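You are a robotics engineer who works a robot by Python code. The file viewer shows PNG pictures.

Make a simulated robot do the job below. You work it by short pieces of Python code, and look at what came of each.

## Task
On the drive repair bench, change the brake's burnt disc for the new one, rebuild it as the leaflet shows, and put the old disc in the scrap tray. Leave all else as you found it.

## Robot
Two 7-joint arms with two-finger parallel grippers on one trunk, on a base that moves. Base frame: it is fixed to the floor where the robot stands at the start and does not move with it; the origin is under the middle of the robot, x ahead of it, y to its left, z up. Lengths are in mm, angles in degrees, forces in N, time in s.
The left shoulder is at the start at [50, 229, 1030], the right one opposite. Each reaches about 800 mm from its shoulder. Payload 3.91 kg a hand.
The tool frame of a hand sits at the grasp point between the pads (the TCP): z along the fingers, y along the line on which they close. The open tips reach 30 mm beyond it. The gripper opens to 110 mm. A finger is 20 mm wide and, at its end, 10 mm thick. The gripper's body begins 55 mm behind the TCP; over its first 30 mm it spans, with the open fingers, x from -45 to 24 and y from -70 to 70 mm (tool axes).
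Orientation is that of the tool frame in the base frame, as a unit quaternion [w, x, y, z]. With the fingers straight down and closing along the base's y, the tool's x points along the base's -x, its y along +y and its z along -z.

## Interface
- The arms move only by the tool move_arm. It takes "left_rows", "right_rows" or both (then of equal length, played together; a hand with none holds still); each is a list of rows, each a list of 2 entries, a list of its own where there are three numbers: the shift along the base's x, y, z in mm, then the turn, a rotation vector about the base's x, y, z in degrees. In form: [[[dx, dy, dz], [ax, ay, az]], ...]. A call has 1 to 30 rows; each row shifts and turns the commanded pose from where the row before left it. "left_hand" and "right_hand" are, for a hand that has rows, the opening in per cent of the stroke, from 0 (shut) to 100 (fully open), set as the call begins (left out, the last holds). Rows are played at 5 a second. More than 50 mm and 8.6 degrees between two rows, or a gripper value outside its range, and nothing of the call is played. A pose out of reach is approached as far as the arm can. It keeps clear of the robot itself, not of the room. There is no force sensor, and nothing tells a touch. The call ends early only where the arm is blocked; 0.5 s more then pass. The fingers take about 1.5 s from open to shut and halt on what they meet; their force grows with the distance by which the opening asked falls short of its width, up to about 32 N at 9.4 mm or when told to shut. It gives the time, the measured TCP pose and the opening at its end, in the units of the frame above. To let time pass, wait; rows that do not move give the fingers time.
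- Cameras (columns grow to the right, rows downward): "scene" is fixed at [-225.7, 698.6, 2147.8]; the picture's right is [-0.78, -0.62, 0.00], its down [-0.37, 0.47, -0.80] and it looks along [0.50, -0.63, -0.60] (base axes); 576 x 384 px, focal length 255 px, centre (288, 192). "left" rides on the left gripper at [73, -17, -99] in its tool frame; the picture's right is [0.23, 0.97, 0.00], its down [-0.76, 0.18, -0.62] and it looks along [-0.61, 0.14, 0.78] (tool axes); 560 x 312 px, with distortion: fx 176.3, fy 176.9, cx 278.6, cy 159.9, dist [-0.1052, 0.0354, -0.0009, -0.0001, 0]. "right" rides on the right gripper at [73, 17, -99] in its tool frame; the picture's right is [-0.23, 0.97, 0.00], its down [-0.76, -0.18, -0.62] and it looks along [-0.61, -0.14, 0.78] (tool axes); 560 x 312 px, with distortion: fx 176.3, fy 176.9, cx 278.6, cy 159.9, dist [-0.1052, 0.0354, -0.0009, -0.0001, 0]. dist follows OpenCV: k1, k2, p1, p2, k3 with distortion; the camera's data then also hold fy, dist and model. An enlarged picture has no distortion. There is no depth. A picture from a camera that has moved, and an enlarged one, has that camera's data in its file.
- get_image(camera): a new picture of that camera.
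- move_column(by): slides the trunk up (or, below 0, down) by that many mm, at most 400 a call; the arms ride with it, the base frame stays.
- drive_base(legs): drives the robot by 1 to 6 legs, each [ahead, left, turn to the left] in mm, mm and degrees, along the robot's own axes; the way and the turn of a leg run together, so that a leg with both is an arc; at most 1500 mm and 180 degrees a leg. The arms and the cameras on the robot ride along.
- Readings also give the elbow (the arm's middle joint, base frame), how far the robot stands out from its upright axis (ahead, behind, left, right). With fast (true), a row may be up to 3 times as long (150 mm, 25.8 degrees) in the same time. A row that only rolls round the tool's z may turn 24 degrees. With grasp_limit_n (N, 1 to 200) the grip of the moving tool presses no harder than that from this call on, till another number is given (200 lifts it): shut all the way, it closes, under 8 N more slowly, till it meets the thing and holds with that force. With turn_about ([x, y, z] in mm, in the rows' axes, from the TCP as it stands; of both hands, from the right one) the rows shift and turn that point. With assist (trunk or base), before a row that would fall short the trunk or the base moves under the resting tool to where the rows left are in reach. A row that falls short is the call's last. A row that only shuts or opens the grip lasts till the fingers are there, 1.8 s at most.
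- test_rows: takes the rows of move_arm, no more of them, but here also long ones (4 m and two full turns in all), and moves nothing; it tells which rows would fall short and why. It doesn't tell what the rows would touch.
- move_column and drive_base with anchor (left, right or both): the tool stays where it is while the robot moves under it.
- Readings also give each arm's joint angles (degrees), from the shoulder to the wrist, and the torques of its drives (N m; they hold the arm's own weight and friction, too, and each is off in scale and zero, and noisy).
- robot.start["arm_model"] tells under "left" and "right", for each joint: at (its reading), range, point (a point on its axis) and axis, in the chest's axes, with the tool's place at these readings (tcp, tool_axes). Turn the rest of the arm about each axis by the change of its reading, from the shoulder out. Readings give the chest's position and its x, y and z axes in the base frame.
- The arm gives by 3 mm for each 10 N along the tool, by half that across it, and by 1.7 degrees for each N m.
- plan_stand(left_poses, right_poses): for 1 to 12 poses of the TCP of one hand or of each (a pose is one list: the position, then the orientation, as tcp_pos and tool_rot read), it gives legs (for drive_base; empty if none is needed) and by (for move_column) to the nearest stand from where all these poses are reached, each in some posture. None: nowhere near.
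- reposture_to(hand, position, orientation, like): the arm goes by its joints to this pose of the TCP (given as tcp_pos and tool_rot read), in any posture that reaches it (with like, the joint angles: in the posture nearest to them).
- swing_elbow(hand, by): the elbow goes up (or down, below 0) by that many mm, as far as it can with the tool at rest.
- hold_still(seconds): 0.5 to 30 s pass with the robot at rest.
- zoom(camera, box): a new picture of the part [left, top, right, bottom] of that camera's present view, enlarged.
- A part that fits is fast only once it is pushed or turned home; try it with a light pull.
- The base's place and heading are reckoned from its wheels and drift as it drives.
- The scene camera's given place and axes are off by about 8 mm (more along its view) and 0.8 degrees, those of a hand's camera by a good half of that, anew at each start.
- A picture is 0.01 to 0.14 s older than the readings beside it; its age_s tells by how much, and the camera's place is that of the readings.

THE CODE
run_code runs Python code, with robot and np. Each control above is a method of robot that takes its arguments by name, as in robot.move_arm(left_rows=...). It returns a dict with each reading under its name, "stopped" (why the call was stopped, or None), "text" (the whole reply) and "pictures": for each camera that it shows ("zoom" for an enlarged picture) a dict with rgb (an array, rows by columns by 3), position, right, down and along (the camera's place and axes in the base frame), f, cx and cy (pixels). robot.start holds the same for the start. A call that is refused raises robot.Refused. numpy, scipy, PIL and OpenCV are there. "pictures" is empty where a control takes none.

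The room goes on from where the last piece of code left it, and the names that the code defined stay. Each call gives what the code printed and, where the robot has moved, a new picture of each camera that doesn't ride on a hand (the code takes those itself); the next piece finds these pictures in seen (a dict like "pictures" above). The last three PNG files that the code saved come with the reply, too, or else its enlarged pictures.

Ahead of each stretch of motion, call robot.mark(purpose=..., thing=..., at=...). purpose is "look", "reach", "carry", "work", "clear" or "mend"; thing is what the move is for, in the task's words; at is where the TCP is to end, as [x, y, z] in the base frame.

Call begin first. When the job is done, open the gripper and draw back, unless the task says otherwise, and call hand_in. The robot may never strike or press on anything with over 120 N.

Request:
begin()

```text
The code runs in /workdir/runs/start0.
time: 0.0
left_tcp_pos: [442.6, 219.1, 956.2]
left_tool_rot: [0.0, 0.0, 1.0, 0.0]
left_finger_gap: 110.2
left_joint angles: [84.6, 45.5, -61.2, 103.5, 92.2, -115.2, 57.6]
left_joint torques: [12.45, -2.29, 3.89, -0.28, -0.01, -0.03, -0.04]
left_elbow: [279.5, 440.1, 1016.5]
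right_tcp_pos: [391.0, -144.7, 1019.2]
right_tool_rot: [0.0, 0.0, 1.0, -0.001]
right_finger_gap: 110.1
right_joint angles: [98.9, 36.8, -66.2, 107.1, -73.3, 115.2, -104.5]
right_joint torques: [12.42, -0.95, 5.66, -1.57, -0.1, 0.02, 0.12]
right_elbow: [303.9, -402.0, 1078.5]
trunk travel left (down, up): [-250.0, 253.0]
robot x, y, heading: [-0.6, 2.9, 0.2]
stands out: [489.0, 295.0, 510.0, 468.0]
chest position: [0.1, 0.3, 1029.1]
chest axes: [[1.0, 0.0, 0.0], [0.0, 1.0, 0.0], [0.0, 0.0, 1.0]]
at 0 s; pictures: scene
```

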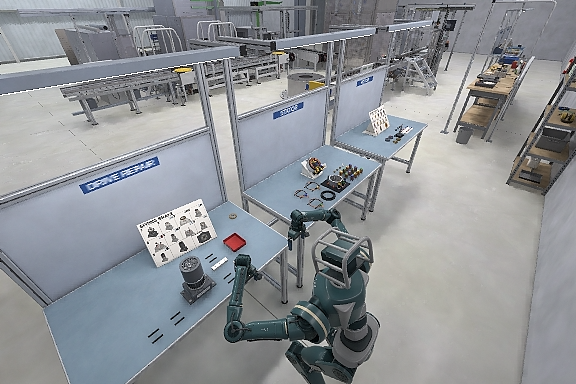

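```python
import numpy as np
from PIL import Image
print(robot.start.keys())
print(robot.start["arm_model"])
def sv(p,name,scale=1):
    im=Image.fromarray(p['rgb'].astype(np.uint8))
    if scale!=1: im=im.resize((int(im.width*scale),int(im.height*scale)),Image.LANCZOS)
    im.save(name)
r=robot.zoom(camera="scene",box=[128,190,224,275]); print(r['text']); sv(r['pictures']['zoom'],'a.png',2)
r=robot.zoom(camera="scene",box=[130,195,280,350]); sv(r['pictures']['zoom'],'b.png',2)
print({k:v for k,v in r['pictures']['zoom'].items() if k!='rgb'}, r['pictures']['zoom']['rgb'].shape)
r=robot.get_image(camera="left"); sv(r['pictures']['left'],'c.png',2)
print({k:v for k,v in r['pictures']['left'].items() if k!='rgb'})
```

```text
dict_keys(['stopped', 'text', 'time', 'left_tcp_pos', 'left_tool_rot', 'left_finger_gap', 'left_joint angles', 'left_joint torques', 'left_elbow', 'right_tcp_pos', 'right_tool_rot', 'right_finger_gap', 'right_joint angles', 'right_joint torques', 'right_elbow', 'trunk travel left (down, up)', 'robot x, y, heading', 'stands out', 'chest position', 'chest axes', 'pictures', 'arm_model'])
{'left': {'at': [84.63, 45.46, -61.18, 103.48, 92.18, -115.17, 57.55], 'range': [[-66.0, 170.0], [-23.0, 147.0], [-147.0, 147.0], [2.0, 144.0], [-164.0, 164.0], [-115.0, 115.0], [-172.0, 172.0]], 'point': [[50.0, 164.6, 0.0], [50.0, 229.0, 0.0], [114.9, 295.3, -6.1], [279.8, 437.7, -11.9], [343.1, 375.3, 29.6], [442.2, 219.5, 116.4], [442.2, 219.5, 61.4]], 'axis': [[0.0, -1.0, 0.0], [0.0936, 0.0, 0.9956], [-0.6983, -0.7127, 0.0656], [0.2602, -0.3382, -0.9044], [-0.4856, 0.7638, -0.4253], [-0.8439, -0.5366, -0.0001], [-0.0001, 0.0, 1.0]], 'slides': [False, False, False, False, False, False, False], 'tcp': [442.2, 219.5, -73.6], 'tool_axes': [[-1.0, 0.0, -0.0001], [0.0, 1.0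, 0.0], [0.0001, 0.0, -1.0]]}, 'right': {'at': [98.88, 36.81, -66.24, 107.06, -73.32, 115.16, -104.5], 'range': [[-66.0, 170.0], [-23.0, 147.0], [-147.0, 147.0], [2.0, 144.0], [-164.0, 164.0], [-115.0, 115.0], [-172.0, 172.0]], 'point': [[50.0, -164.6, 0.0], [50.0, -229.0, 0.0], [123.6, -284.7, 11.5], [304.8, -400.1, 48.0], [344.5, -323.1, 94.0], [390.7, -144.3, 180.7], [390.7, -144.3, 125.7]], 'axis': [[0.0, -1.0, 0.0], [0.1544, 0.0, -0.988], [0.7911, -0.5991, 0.1236], [-0.3797, -0.3225, 0.867], [0.2265, 0.8763, 0.4252], [-0.9682, 0.2502, 0.0], [0.0, 0.0, -1.0]], 'slides': [False, False, False, False, False, False, False], 'tcp': [390.7, -144.3, -9.3], 'tool_axes': [[-1.0, -0.0001, 0.0], [-0.0001, 1.0, 0.0], [0.0, 0.0, -1.0]]}}
4.52 times; it has an f, cx and cy of its own
{'position': array([-225.7,  698.6, 2147.8]), 'right': array([-0.7819, -0.6234,  0.    ]), 'down': array([-0.3736,  0.4687, -0.8005]), 'along': array([ 0.499 , -0.6259, -0.5994]), 'f': 631.7, 'cx': 493.6, 'cy': -7.4, 'age_s': 0.091} (384, 576, 3)
{'position': array([ 367.9,  202.1, 1056.1]), 'right': array([-2.276e-01,  9.737e-01, -8.000e-04]), 'down': array([0.7609, 0.1784, 0.6239]), 'along': array([ 0.6077,  0.1413, -0.7815]), 'f': 176.3, 'cx': 278.6, 'cy': 159.9, 'fy': 176.9, 'dist': array([-1.052e-01,  3.540e-02, -9.000e-04, -1.000e-04,  0.000e+00]), 'model': 'radial', 'age_s': 0.081}
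at 0 s; pictures: a.png, b.png, c.png
```

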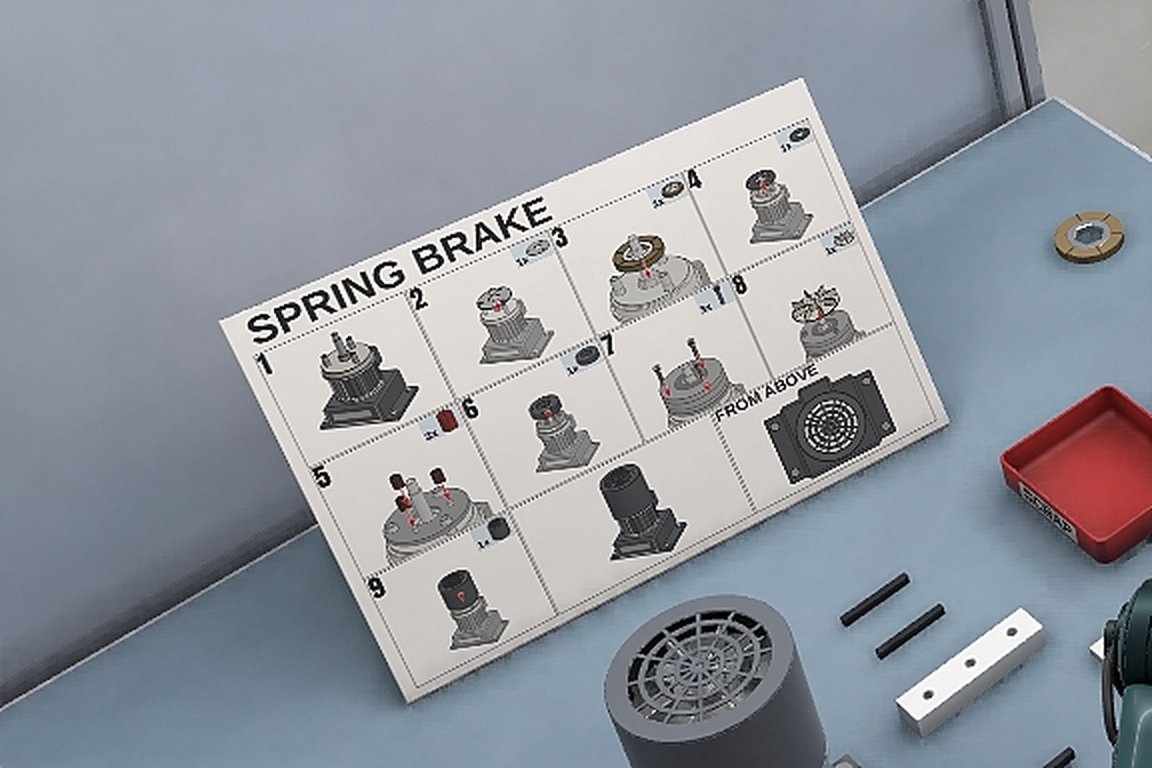

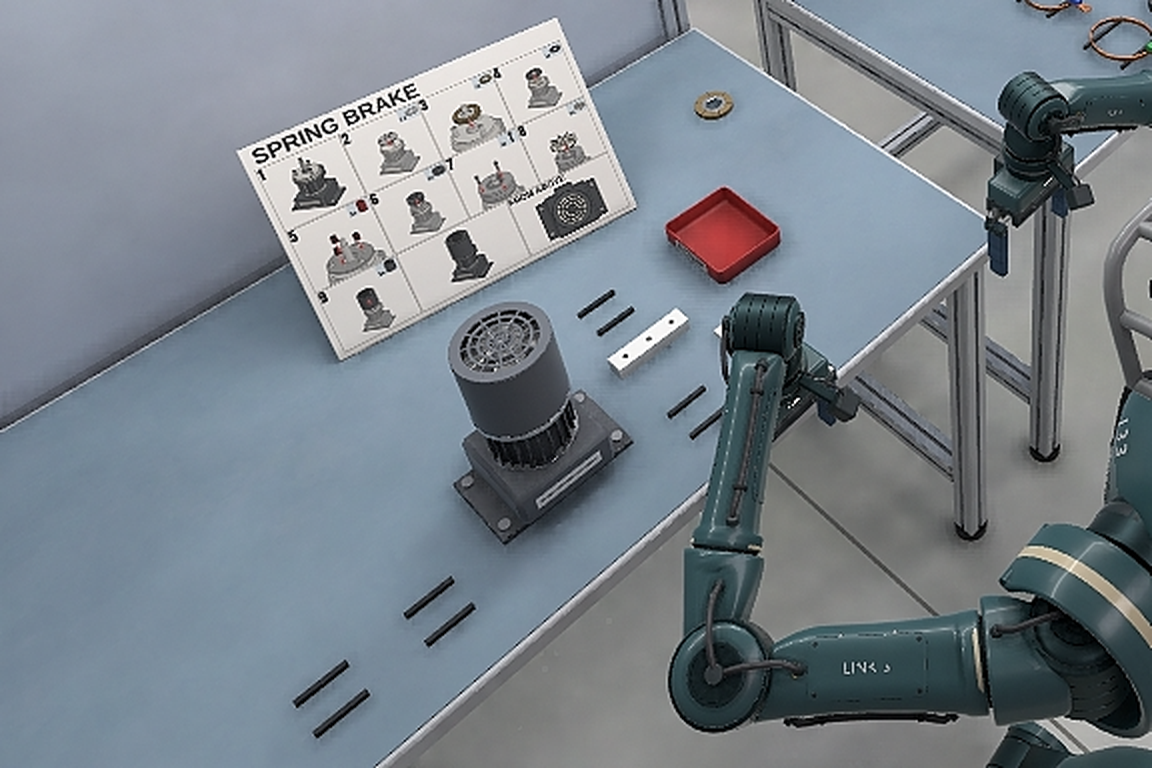

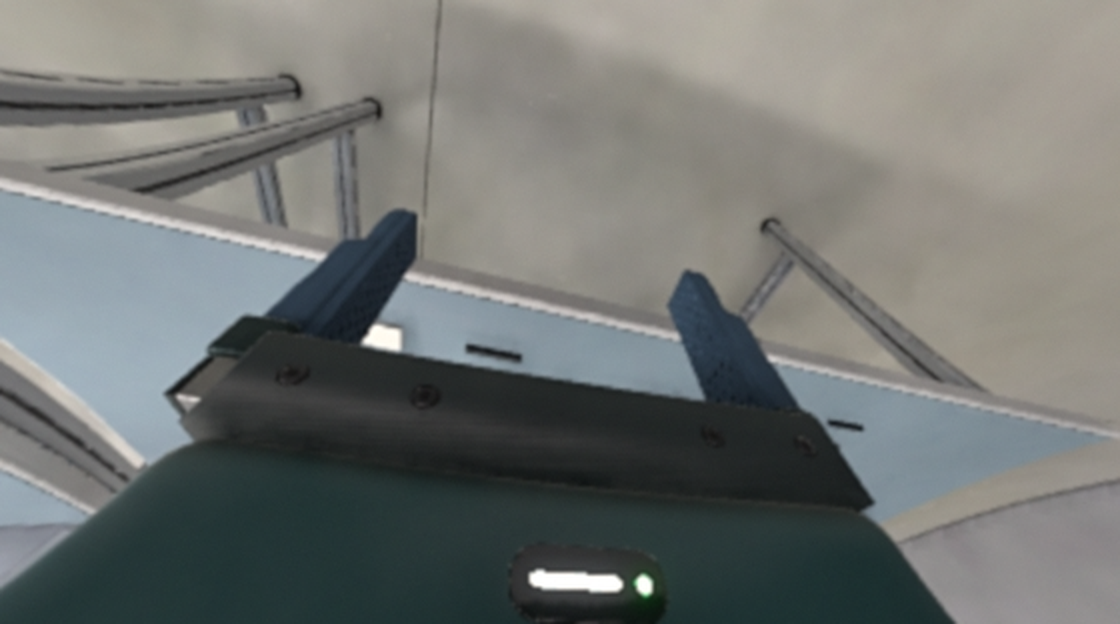

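```python
def Z(cam,box,name=None,scale=2):
    r=robot.zoom(camera=cam,box=[float(b) for b in box]); p=r['pictures']['zoom']
    if name: sv(p,name,scale)
    return p
Z('scene',[134,205,194,245],'a.png',2.6)
Z('scene',[160,196,220,236],'b.png',2.6)
Z('scene',[140,228,200,268],'c.png',2.6)
```

```text
at 0 s; pictures: a.png, b.png, c.png
```

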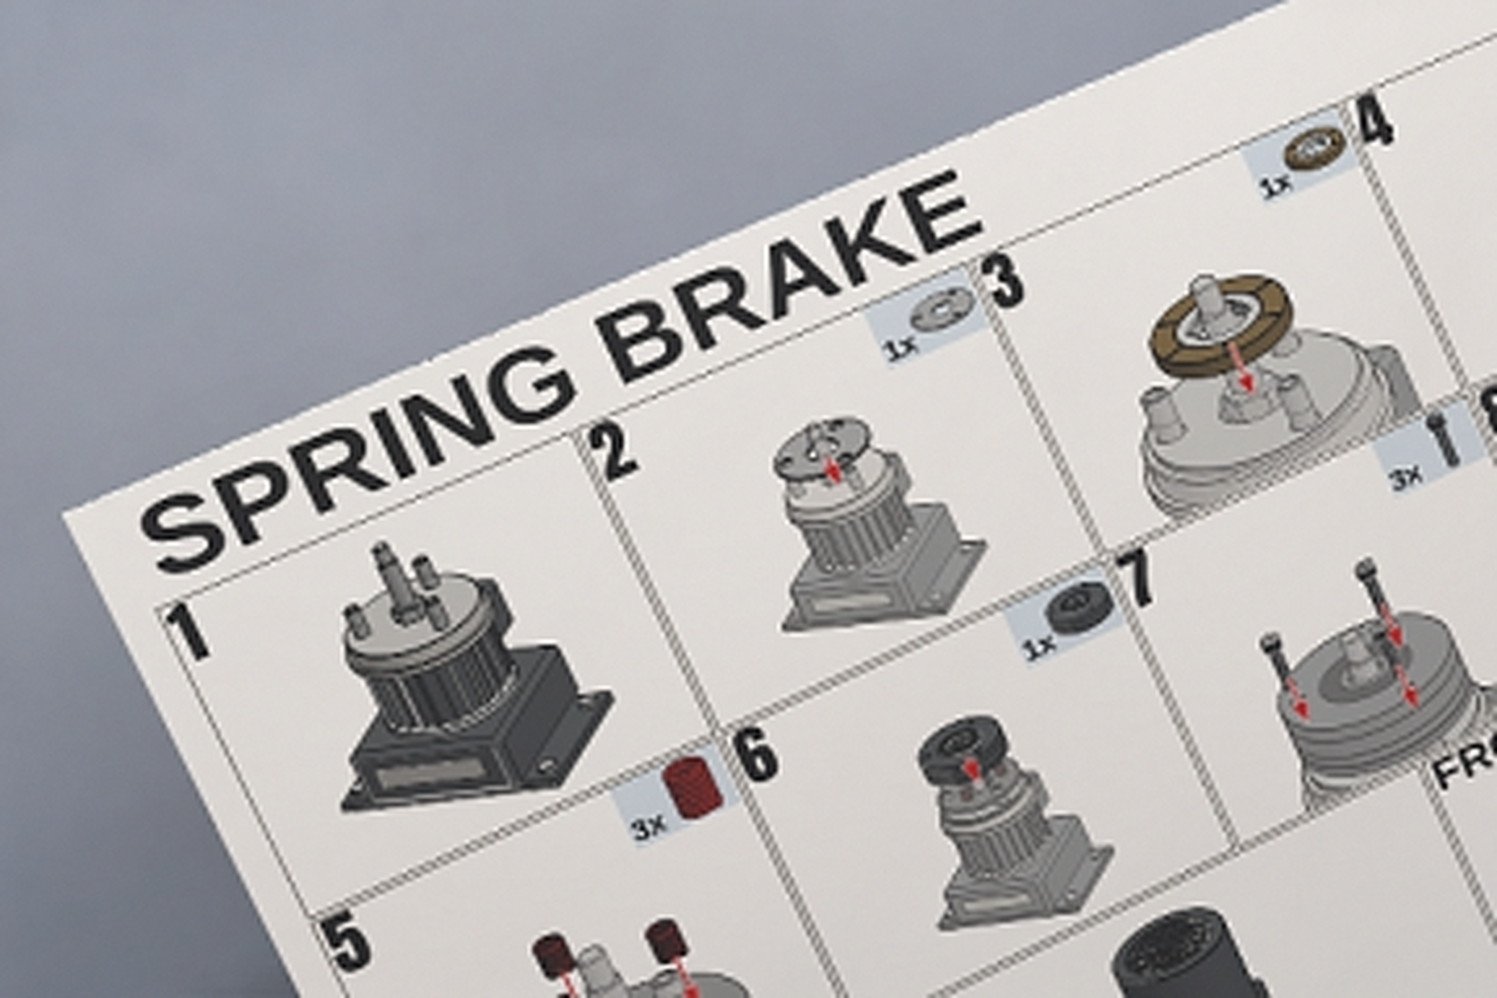

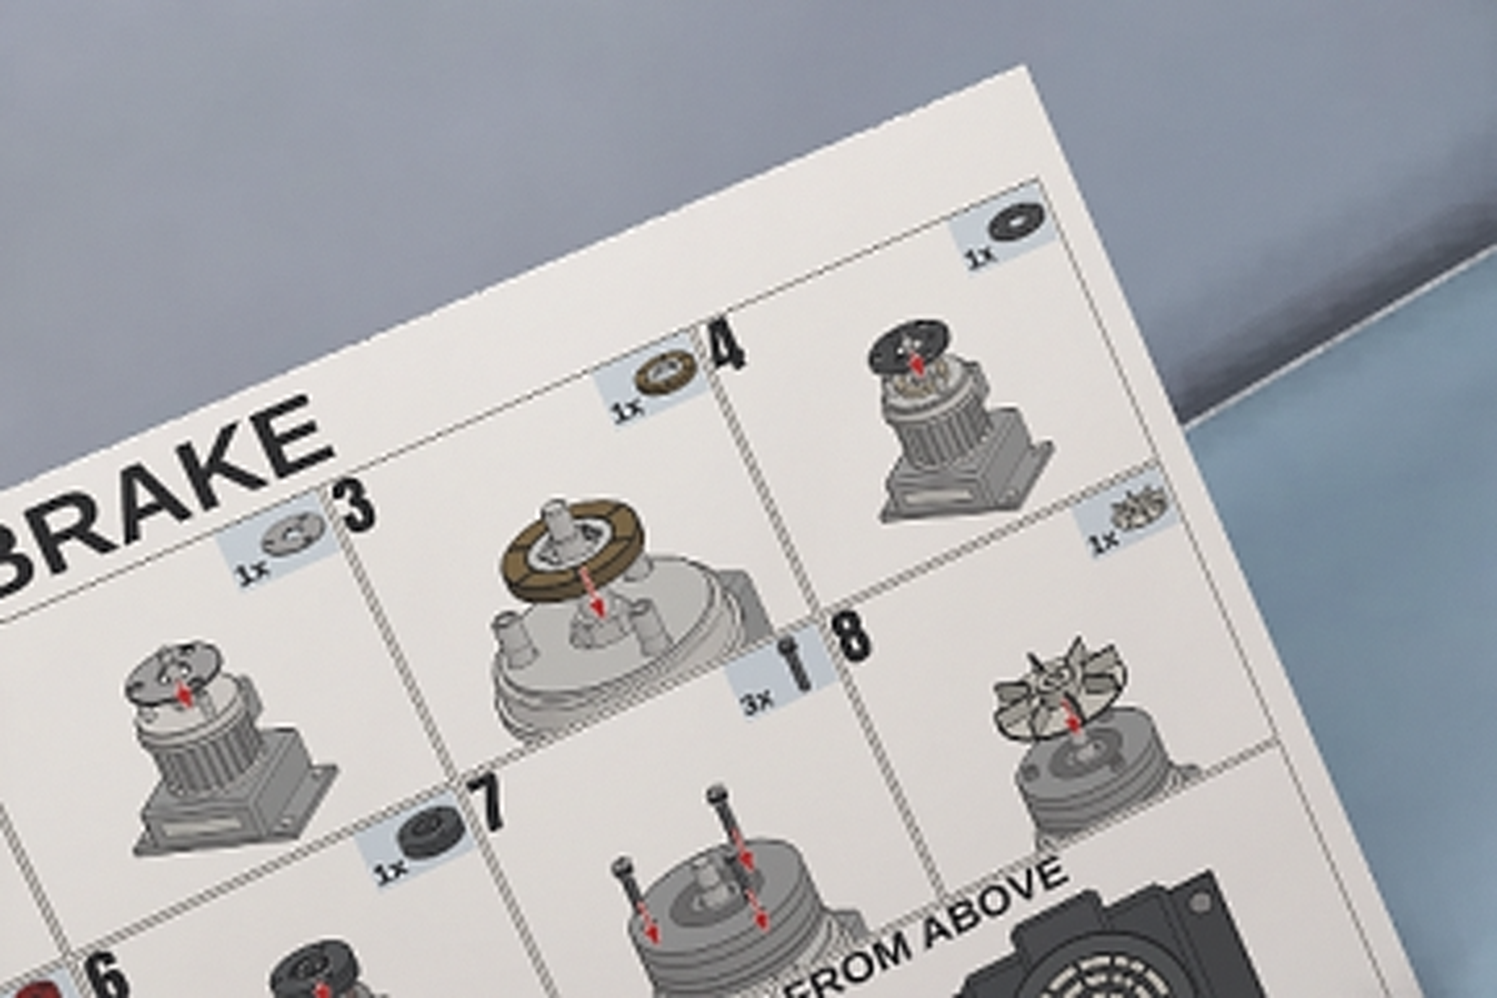

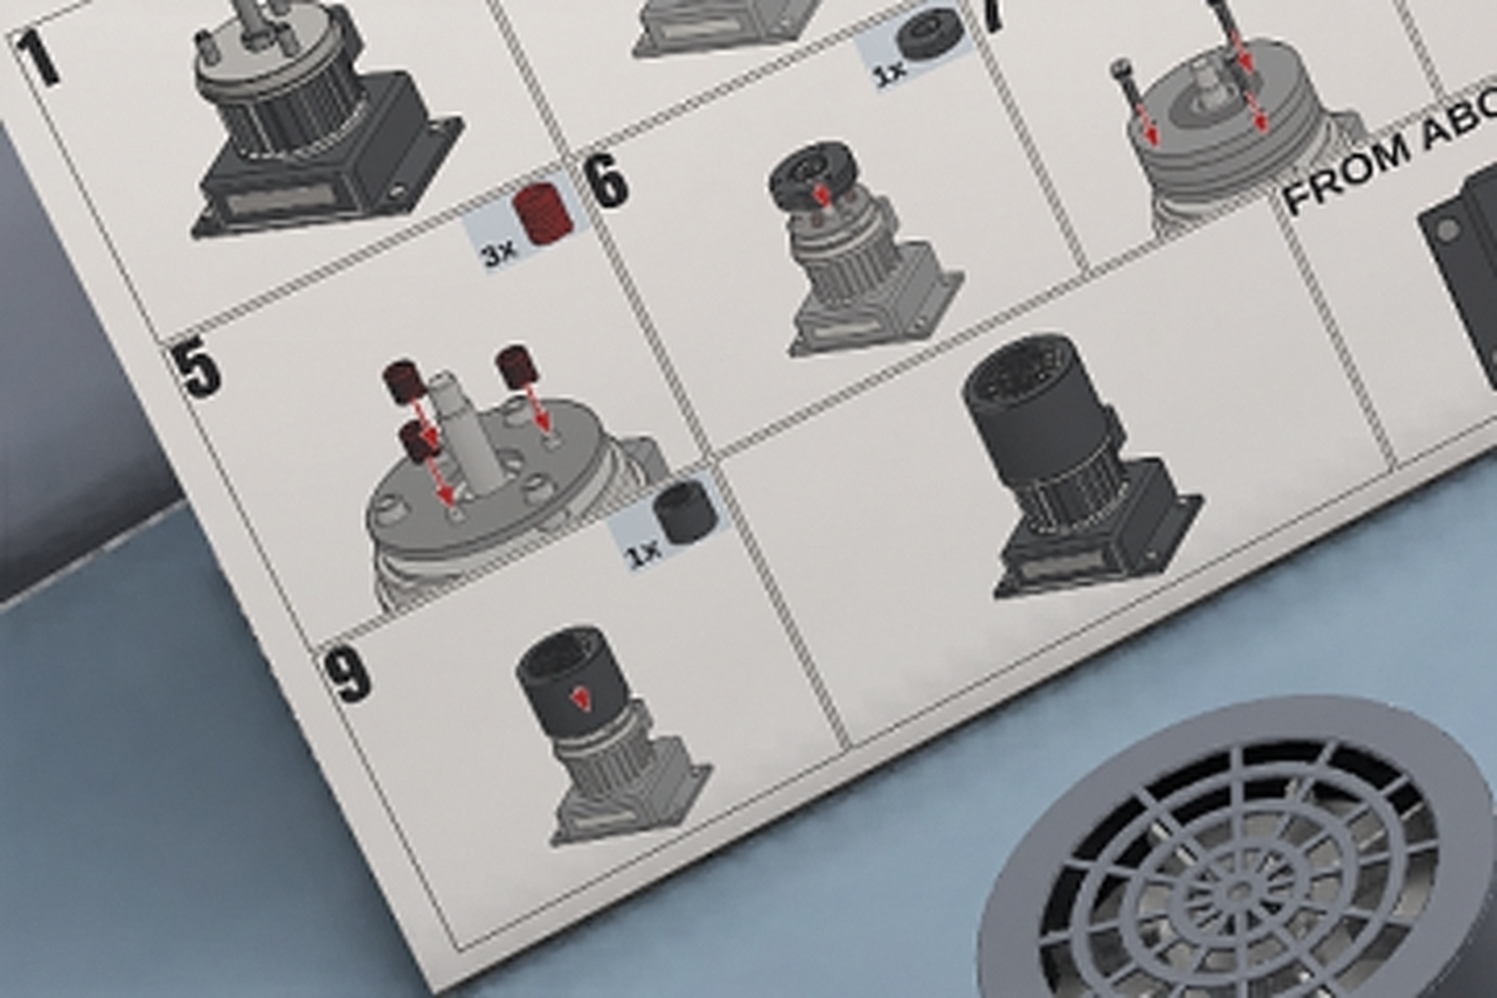

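```python
pA=Z('scene',[165,248,225,308],'a.png',2.6)
pB=Z('scene',[200,225,270,285],'b.png',2.6)
pC=Z('scene',[140,290,215,350],'c.png',2.6)
for p in (pA,pB,pC): print(p['rgb'].shape,p['f'],p['cx'],p['cy'])
```

```text
(384, 576, 3) 1631.9 883.2 -358.4
(384, 576, 3) 1631.9 627.2 -211.2
(384, 576, 3) 1631.9 995.2 -627.2
at 0 s; pictures: a.png, b.png, c.png
```

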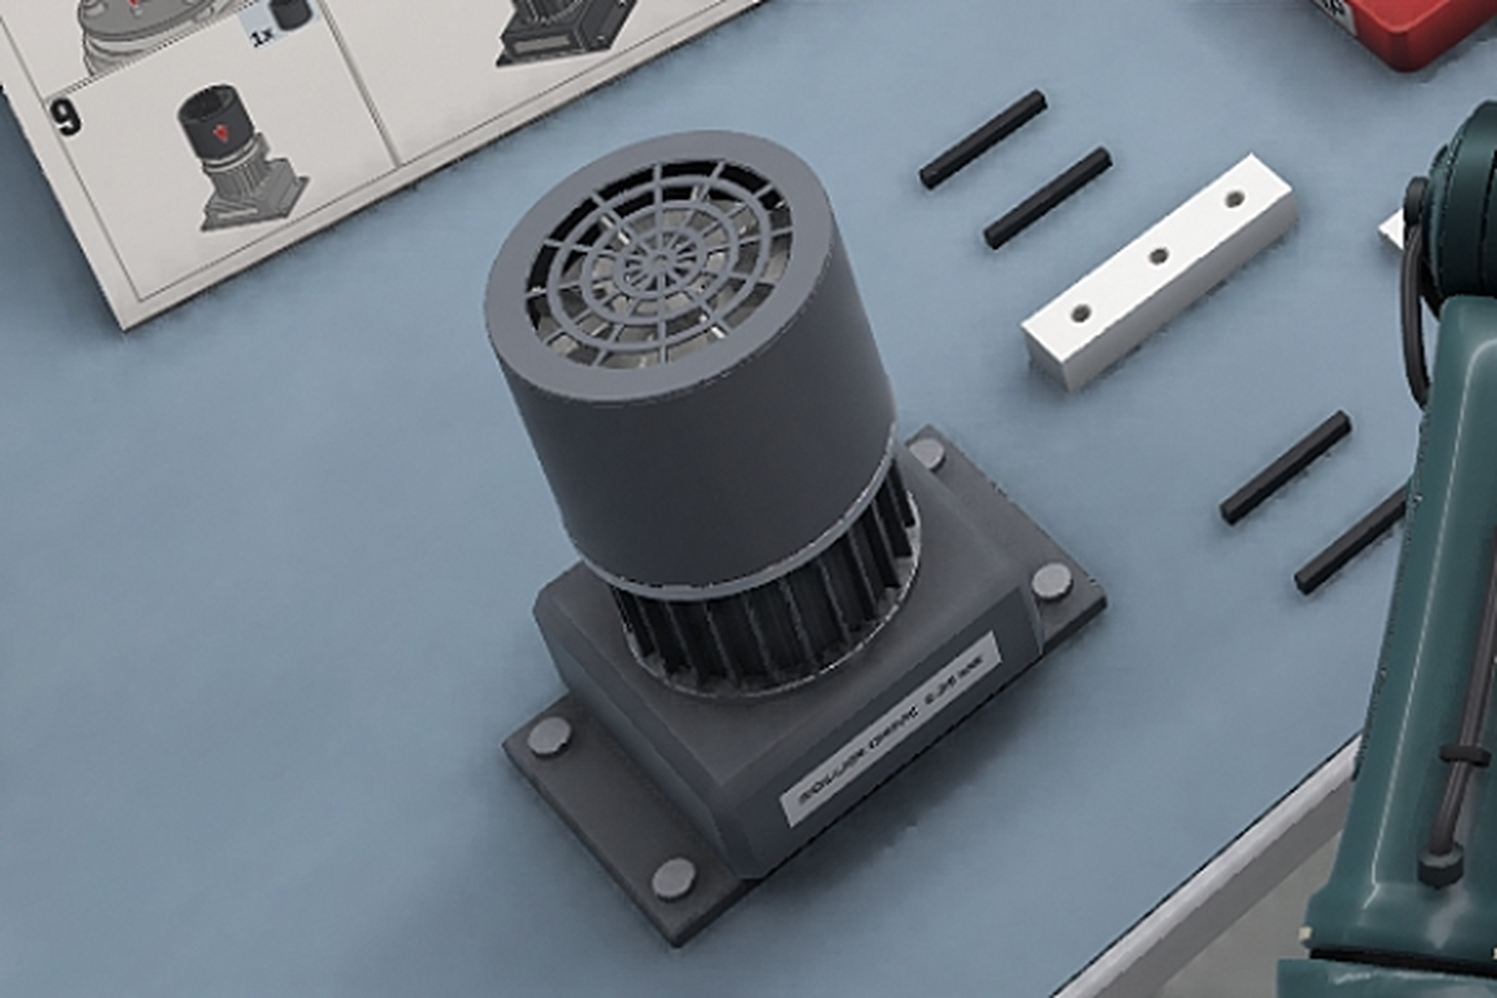

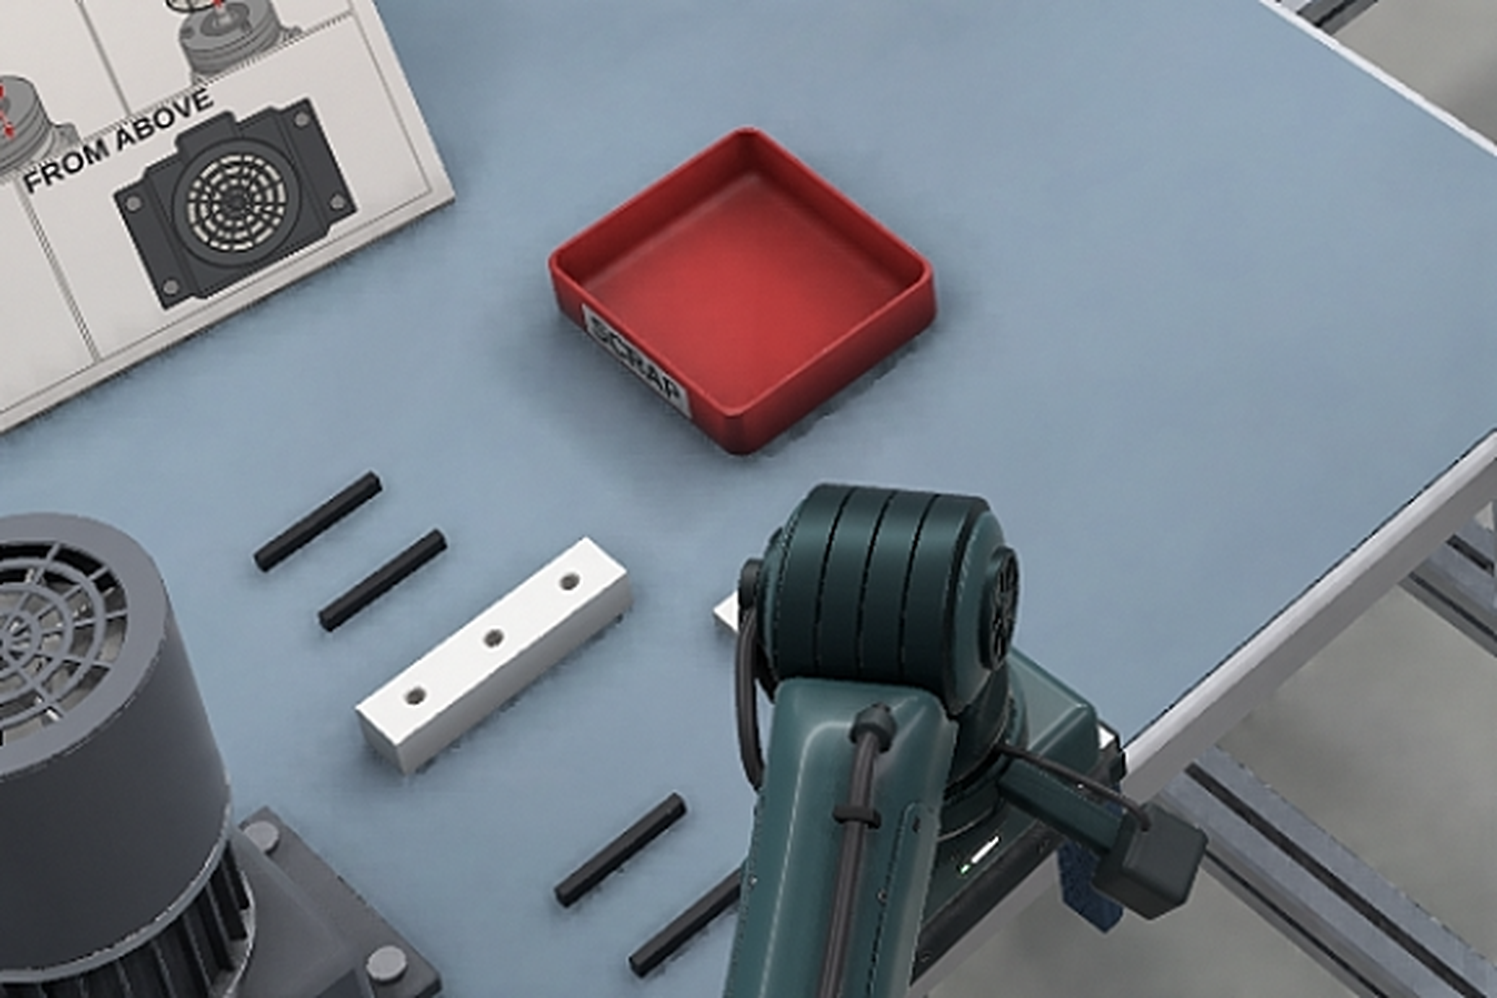

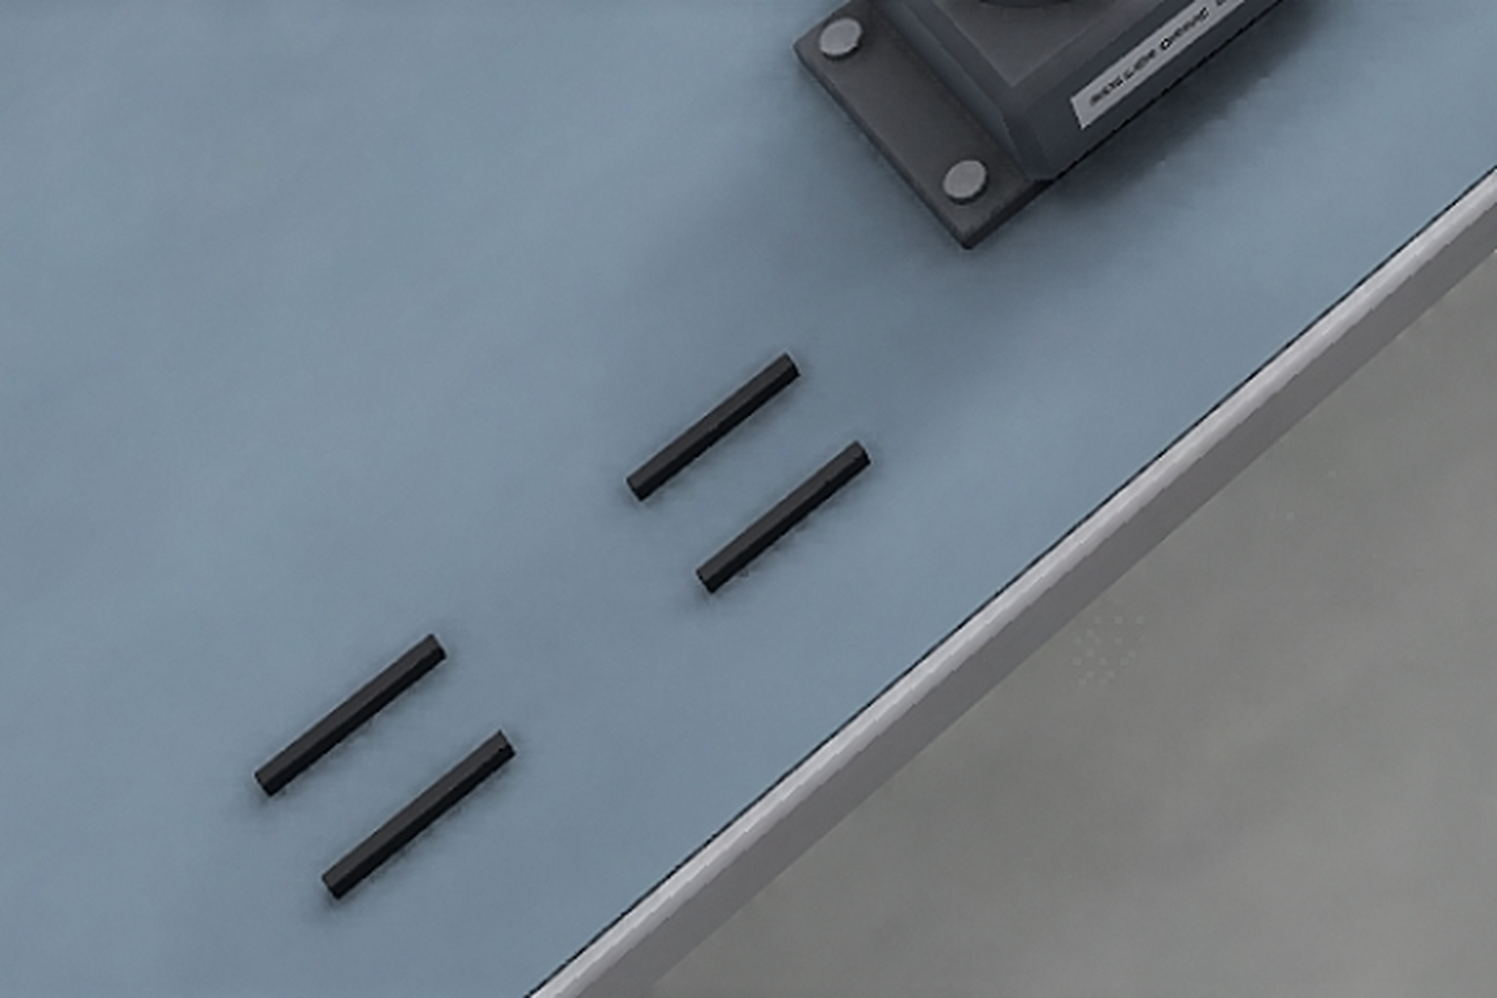

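```python
r=robot.get_image(camera="right"); sv(r['pictures']['right'],'c.png',2)
pD=Z('scene',[215,200,255,230],'a.png',2)
pE=Z('scene',[184,226,224,254],'b.png',2)
```

```text
at 0 s; pictures: c.png, a.png, b.png
```

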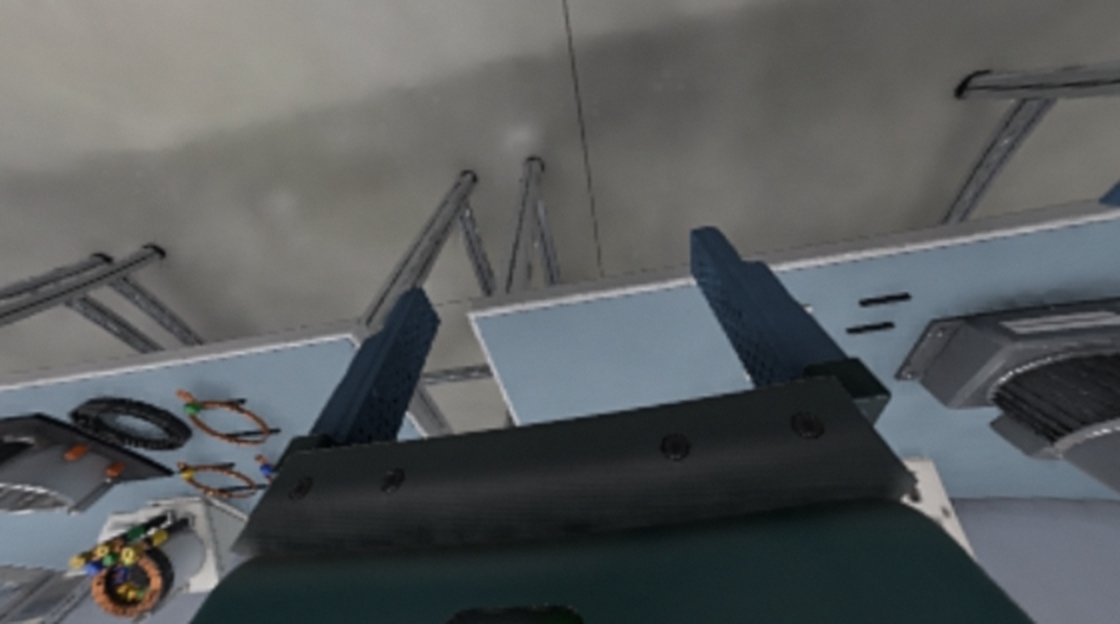

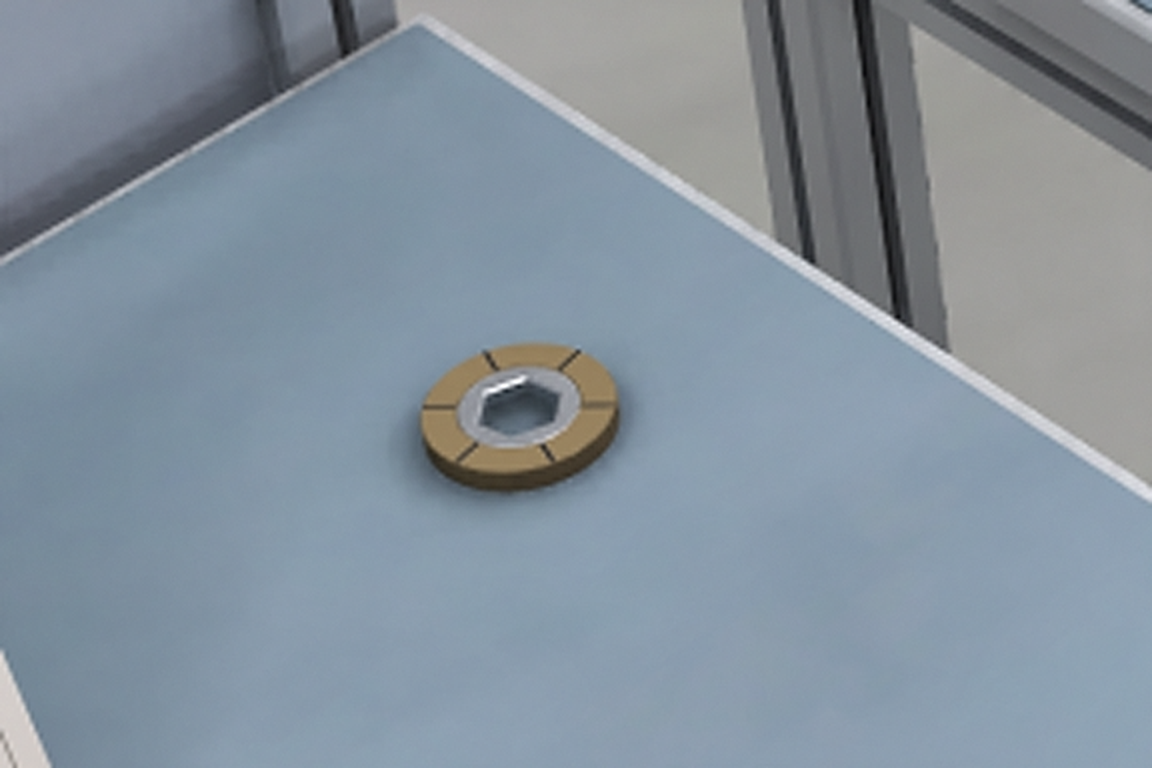

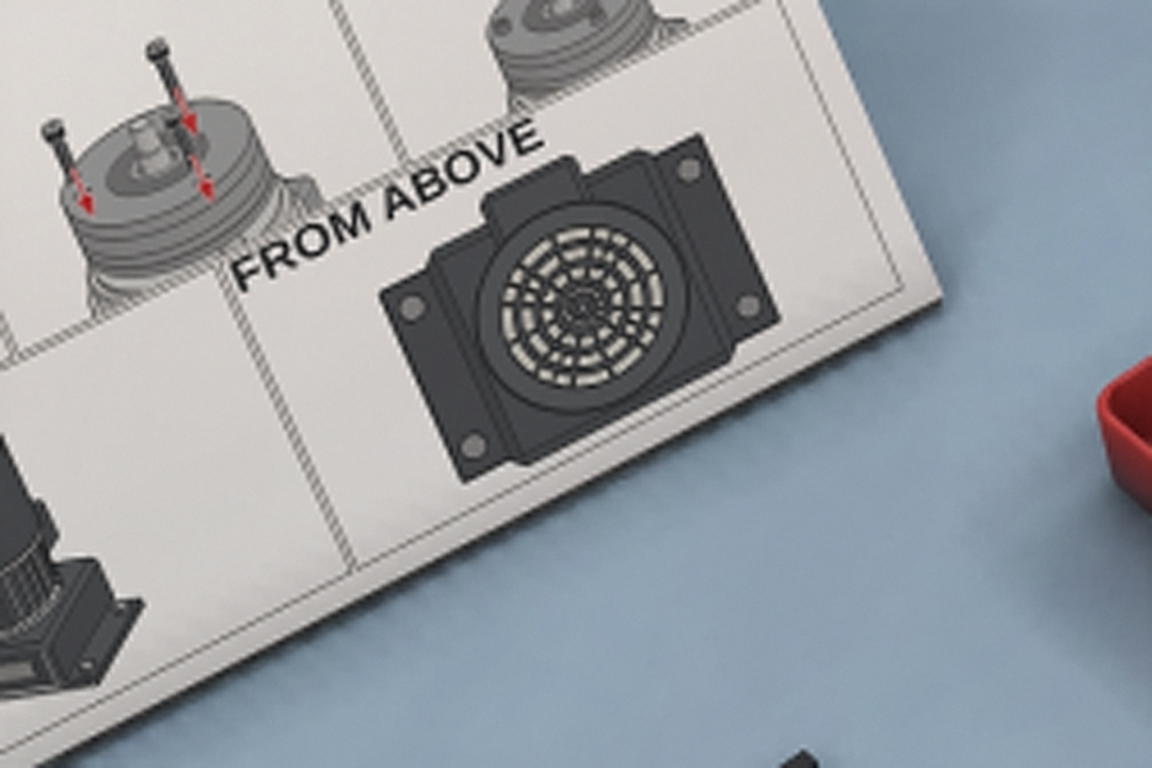

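```python
import cv2, pickle
def ray(p,u,v):
    if 'dist' in p and p['dist'] is not None and np.any(p['dist']):
        K=np.array([[p['f'],0,p['cx']],[0,p['fy'],p['cy']],[0,0,1]])
        x,y=cv2.undistortPointsIter(np.array([[[u,v]]],float),K,np.array(p['dist']),None,None,(3,100,1e-9))[0,0]
    else:
        x=(u-p['cx'])/p['f']; y=(v-p['cy'])/p.get('fy',p['f'])
    d=x*np.array(p['right'])+y*np.array(p['down'])+np.array(p['along'])
    return np.array(p['position'],float), d/np.linalg.norm(d)
def onz(p,u,v,z,s=1):
    o,d=ray(p,u/s,v/s); return o+d*(z-o[2])/d[2]
def tri(rays):
    A=np.zeros((3,3));b=np.zeros(3)
    for o,d in rays:
        M=np.eye(3)-np.outer(d,d);A+=M;b+=M@o
    X=np.linalg.solve(A,b)
    return X,[round(float(np.linalg.norm((np.eye(3)-np.outer(d,d))@(X-o))),2) for o,d in rays]
def proj(p,X):
    X=np.atleast_2d(X)-np.array(p['position']); z=X@np.array(p['along'])
    x=X@np.array(p['right'])/z;y=X@np.array(p['down'])/z
    if 'dist' in p and p['dist'] is not None and np.any(p['dist']):
        k1,k2,p1,p2,k3=p['dist'];r2=x*x+y*y;k=1+k1*r2+k2*r2*r2
        x,y=x*k+2*p1*x*y+p2*(r2+2*x*x),y*k+p1*(r2+2*y*y)+2*p2*x*y
    return np.c_[x*p['f']+p['cx'],y*p.get('fy',p['f'])+p['cy']]
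np.set_printoptions(precision=2,suppress=True,linewidth=160)
pR=Z('right',[390,110,560,230],'a.png',2)
pL=Z('left',[170,135,290,205],'b.png',2)
pR2=Z('right',[200,130,300,190],'c.png',2)
for p in (pR,pL,pR2): print({k:v for k,v in p.items() if k!='rgb'},p['rgb'].shape)
```

```text
{'position': array([ 316.9, -125.6, 1119.7]), 'right': array([0.23, 0.97, 0.  ]), 'down': array([ 0.76, -0.18,  0.62]), 'along': array([ 0.61, -0.14, -0.78]), 'f': 423.6, 'cx': -206.8, 'cy': 128.8, 'age_s': 0.065} (312, 560, 3)
{'position': array([ 367.9,  202.1, 1056.1]), 'right': array([-0.23,  0.97, -0.  ]), 'down': array([0.76, 0.18, 0.62]), 'along': array([ 0.61,  0.14, -0.78]), 'f': 755.1, 'cx': 498.2, 'cy': 110.4, 'age_s': 0.081} (312, 560, 3)
{'position': array([ 316.9, -125.6, 1119.7]), 'right': array([0.23, 0.97, 0.  ]), 'down': array([ 0.76, -0.18,  0.62]), 'along': array([ 0.61, -0.14, -0.78]), 'f': 899.8, 'cx': 430.2, 'cy': 155.0, 'age_s': 0.065} (312, 560, 3)
at 0 s; pictures: a.png, b.png, c.png
```

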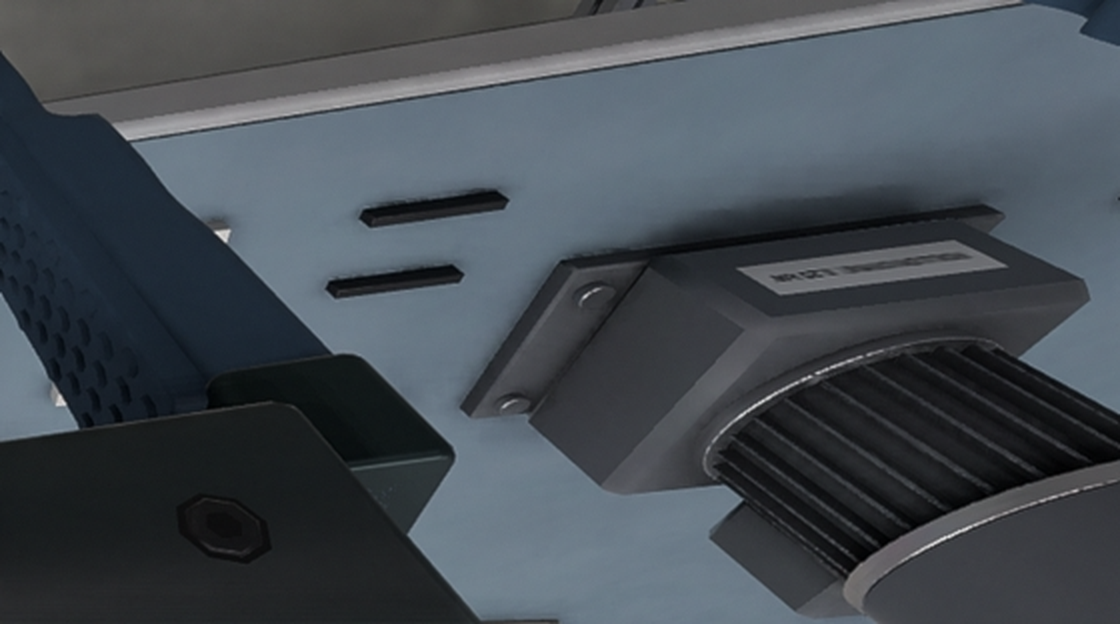

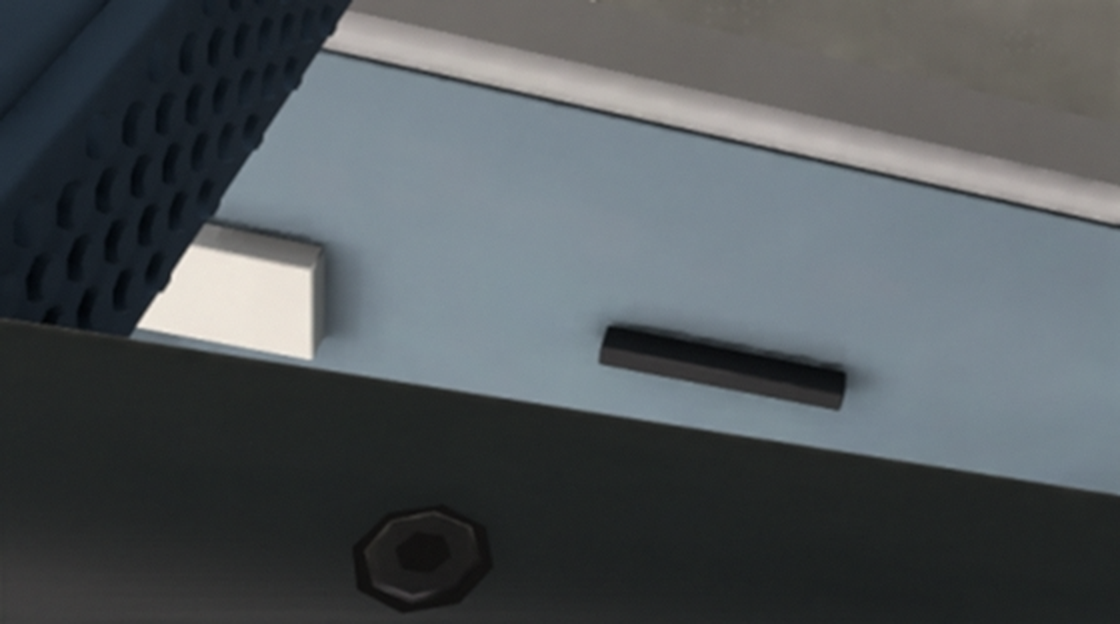

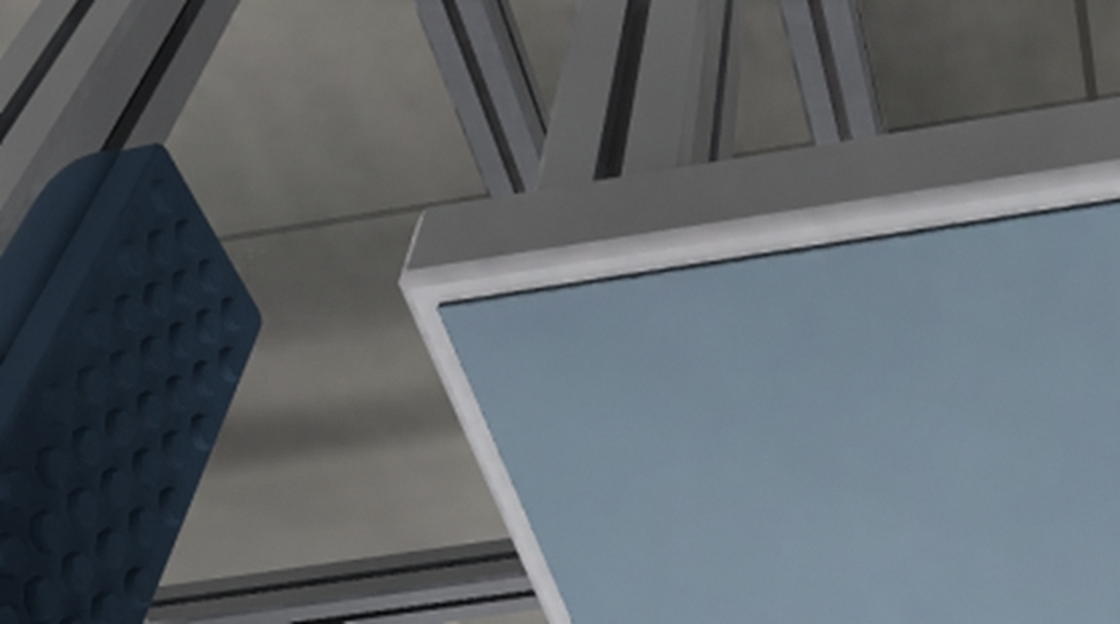

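```python
print(tri([ray(pL,722/2,368/2),ray(pR,435/2,209/2)]))
print('rail end',tri([ray(pL,843/2,390/2),ray(pR,502/2,200/2),ray(pB,640/2.6,962/2.6)]))
print('rail end L-S',tri([ray(pL,843/2,390/2),ray(pB,640/2.6,962/2.6)]))
print('bolt',tri([ray(pR,597/2,298/2),ray(pA,1052/2.6,580/2.6)]))
print('bolt',tri([ray(pR,514/2,406/2),ray(pA,927/2.6,453/2.6)]))
for z in (740,760,780):
  print(z)
  for n,p,u,v,s in [('b1',pA,1052,580,2.6),('b2',pA,927,453,2.6),('b3',pA,549,734,2.6),('b4',pA,673,877,2.6),('newdisc',pD,520,408,2),('tray',pB,743,290,2.6)]:
    print(n,onz(p,u,v,z,s))
```

```text
(array([618.22, 195.82, 807.86]), [0.82, 0.82])
rail end (array([613.27, 222.21, 808.8 ]), [2.85, 5.31, 7.33])
rail end L-S (array([602.29, 224.79, 818.66]), [3.83, 3.83])
bolt (array([678.07, 280.06, 815.65]), [6.44, 6.44])
bolt (array([755.18, 275.04, 815.93]), [5.9, 5.9])
740
b1 [721.47 259.26 740.  ]
b2 [803.81 254.13 740.  ]
b3 [813.28 413.32 740.  ]
b4 [730.44 417.87 740.  ]
newdisc [1095.71 -234.24  740.  ]
tray [868.09 -49.74 740.  ]
760
b1 [708.02 265.51 760.  ]
b2 [789.19 260.44 760.  ]
b3 [798.52 417.37 760.  ]
b4 [716.86 421.86 760.  ]
newdisc [1076.94 -220.99  760.  ]
tray [852.55 -39.11 760.  ]
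780
b1 [694.56 271.75 780.  ]
b2 [774.56 266.76 780.  ]
b3 [783.76 421.42 780.  ]
b4 [703.28 425.85 780.  ]
newdisc [1058.17 -207.74  780.  ]
tray [837.01 -28.48 780.  ]
at 0 s; pictures: none, as the robot has not moved
```

```python
z=805
B=np.array([onz(pA,u,v,z+11,2.6) for u,v in [(1052,580),(927,453),(549,734),(673,877)]]);print(B,B.mean(0))
c=B.mean(0)
o,d=ray(pA,660/2.6,263/2.6)
t=((c-o)[:2]@d[:2])/(d[:2]@d[:2]); top=o+t*d;print('top',top)
pts=[(486,305),(832,225),(720,130),(610,401),(660,137),(760,368)]
for u,v in pts: 
    X=onz(pA,u,v,top[2],2.6);print(X,np.linalg.norm((X-top)[:2]))
for n,p,u,v,s,h in [('newdisc',pD,520,408,2,8),('tray',pB,743,272,2.6,25),('trayc',pB,745,130,2.6,25),('trayc',pB,552,265,2.6,25),('trayc',pB,735,412,2.6,25),('trayc',pB,932,275,2.6,25),
 ('h1',pB,415,696,2.6,20),('h2',pB,493,637,2.6,20),('h3',pB,569,581,2.6,20),('blk2',pB,714,610,2.6,8),
 ('r1',pB,260,557,2.6,6),('r1',pB,377,477,2.6,6),('r1',pB,324,616,2.6,6),('r1',pB,441,536,2.6,6),
 ('r2',pB,560,892,2.6,6),('r2',pB,680,799,2.6,6),('r2',pB,635,960,2.6,6),
 ('r3',pC,633,483,2.6,6),('r3',pC,792,360,2.6,6),('r3',pC,703,575,2.6,6),('r3',pC,864,449,2.6,6),
 ('r4',pC,262,778,2.6,6),('r4',pC,438,641,2.6,6),('r4',pC,330,880,2.6,6),('r4',pC,508,738,2.6,6),
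 ('edge',pC,1490,172,2.6,0),('edge',pC,530,995,2.6,0),('leaf',pA,125,330,2.6,0),('leaf',pB,455,200,2.6,0)]:
    print(n,onz(p,u,v,z+h,s))
print(onz(pR2,440/2,304/2,805), onz(pL,312/2,358/2,813),onz(pL,315/2,268/2,813))
```

```text
[[670.34 282.98 816.  ]
 [748.24 278.12 816.  ]
 [757.19 428.72 816.  ]
 [678.82 433.03 816.  ]] [713.65 355.71 816.  ]
top [ 713.79  356.1  1033.35]
[ 742.81  399.78 1033.35] 52.44417846911964
[ 683.39  312.93 1033.35] 52.8007450974184
[ 744.18  312.59 1033.35] 53.067398403980135
[ 681.2   396.17 1033.35] 51.652360339980234
[ 757.11  326.57 1033.35] 52.42245081265565
[ 655.24  360.05 1033.35] 58.68165579466714
newdisc [1027.19 -185.87  813.  ]
tray [805.54  -8.53 830.  ]
trayc [865.5  -63.51 830.  ]
trayc [870.03  37.99 830.  ]
trayc [752.33  43.48 830.  ]
trayc [743.51 -55.9  830.  ]
h1 [746.85 207.52 825.  ]
h2 [745.25 171.99 825.  ]
h3 [743.1  136.89 825.  ]
blk2 [697.58 106.05 813.  ]
r1 [856.53 198.49 811.  ]
r1 [852.66 145.09 811.  ]
r1 [814.11 200.57 811.  ]
r1 [809.49 147.95 811.  ]
r2 [647.95 223.91 811.  ]
r2 [644.1  170.46 811.  ]
r2 [605.32 225.5  811.  ]
r3 [675.69 557.67 811.  ]
r3 [671.82 503.65 811.  ]
r3 [632.64 559.91 811.  ]
r3 [628.18 505.94 811.  ]
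r4 [681.86 675.59 811.  ]
r4 [678.19 621.71 811.  ]
r4 [638.79 677.59 811.  ]
r4 [634.99 623.6  811.  ]
edge [549.7  319.12 805.  ]
edge [567.83 657.46 805.  ]
leaf [1037.83  430.05  805.  ]
leaf [952.08  27.13 805.  ]
[ 538.02 -273.51  805.  ] [629.63 106.88 813.  ] [602.23 108.75 813.  ]
at 0 s; pictures: none, as the robot has not moved
```

```python
pS=Z('scene',[220,220,440,384],'a.png',2.4)
pT=Z('left',[100,0,460,170],'b.png',2.4)
Q=[0,0,1,0]
def tryps(l,r):
    try:
        kw={}
        if l: kw['left_poses']=l
        if r: kw['right_poses']=r
        a=robot.plan_stand(**kw); print(a['text'] if isinstance(a,dict) else a)
    except Exception as e: print('E',e)
tryps(None,[[1027,-186,835]+Q])
tryps([[714,356,1130]+Q,[714,356,960]+Q,[655,650,850]+Q,[745,137,850]+Q,[660,60,840]+Q],None)
tryps([[714,356,1130]+Q,[714,356,960]+Q,[655,650,850]+Q],[[714,356,1080]+Q,[714,356,960]+Q,[745,137,850]+Q,[1027,-186,835]+Q])
```

```text
legs: [[300.0, 0.0, 0.0], [0.0, 0.0, 60.0]]
by: 0.0
legs: [[300.0, 75.0, 0.0]]
by: 0.0
legs: [[375.0, 150.0, 0.0], [0.0, 0.0, 15.0]]
by: 0.0
at 0 s; pictures: scene, a.png, b.png
```

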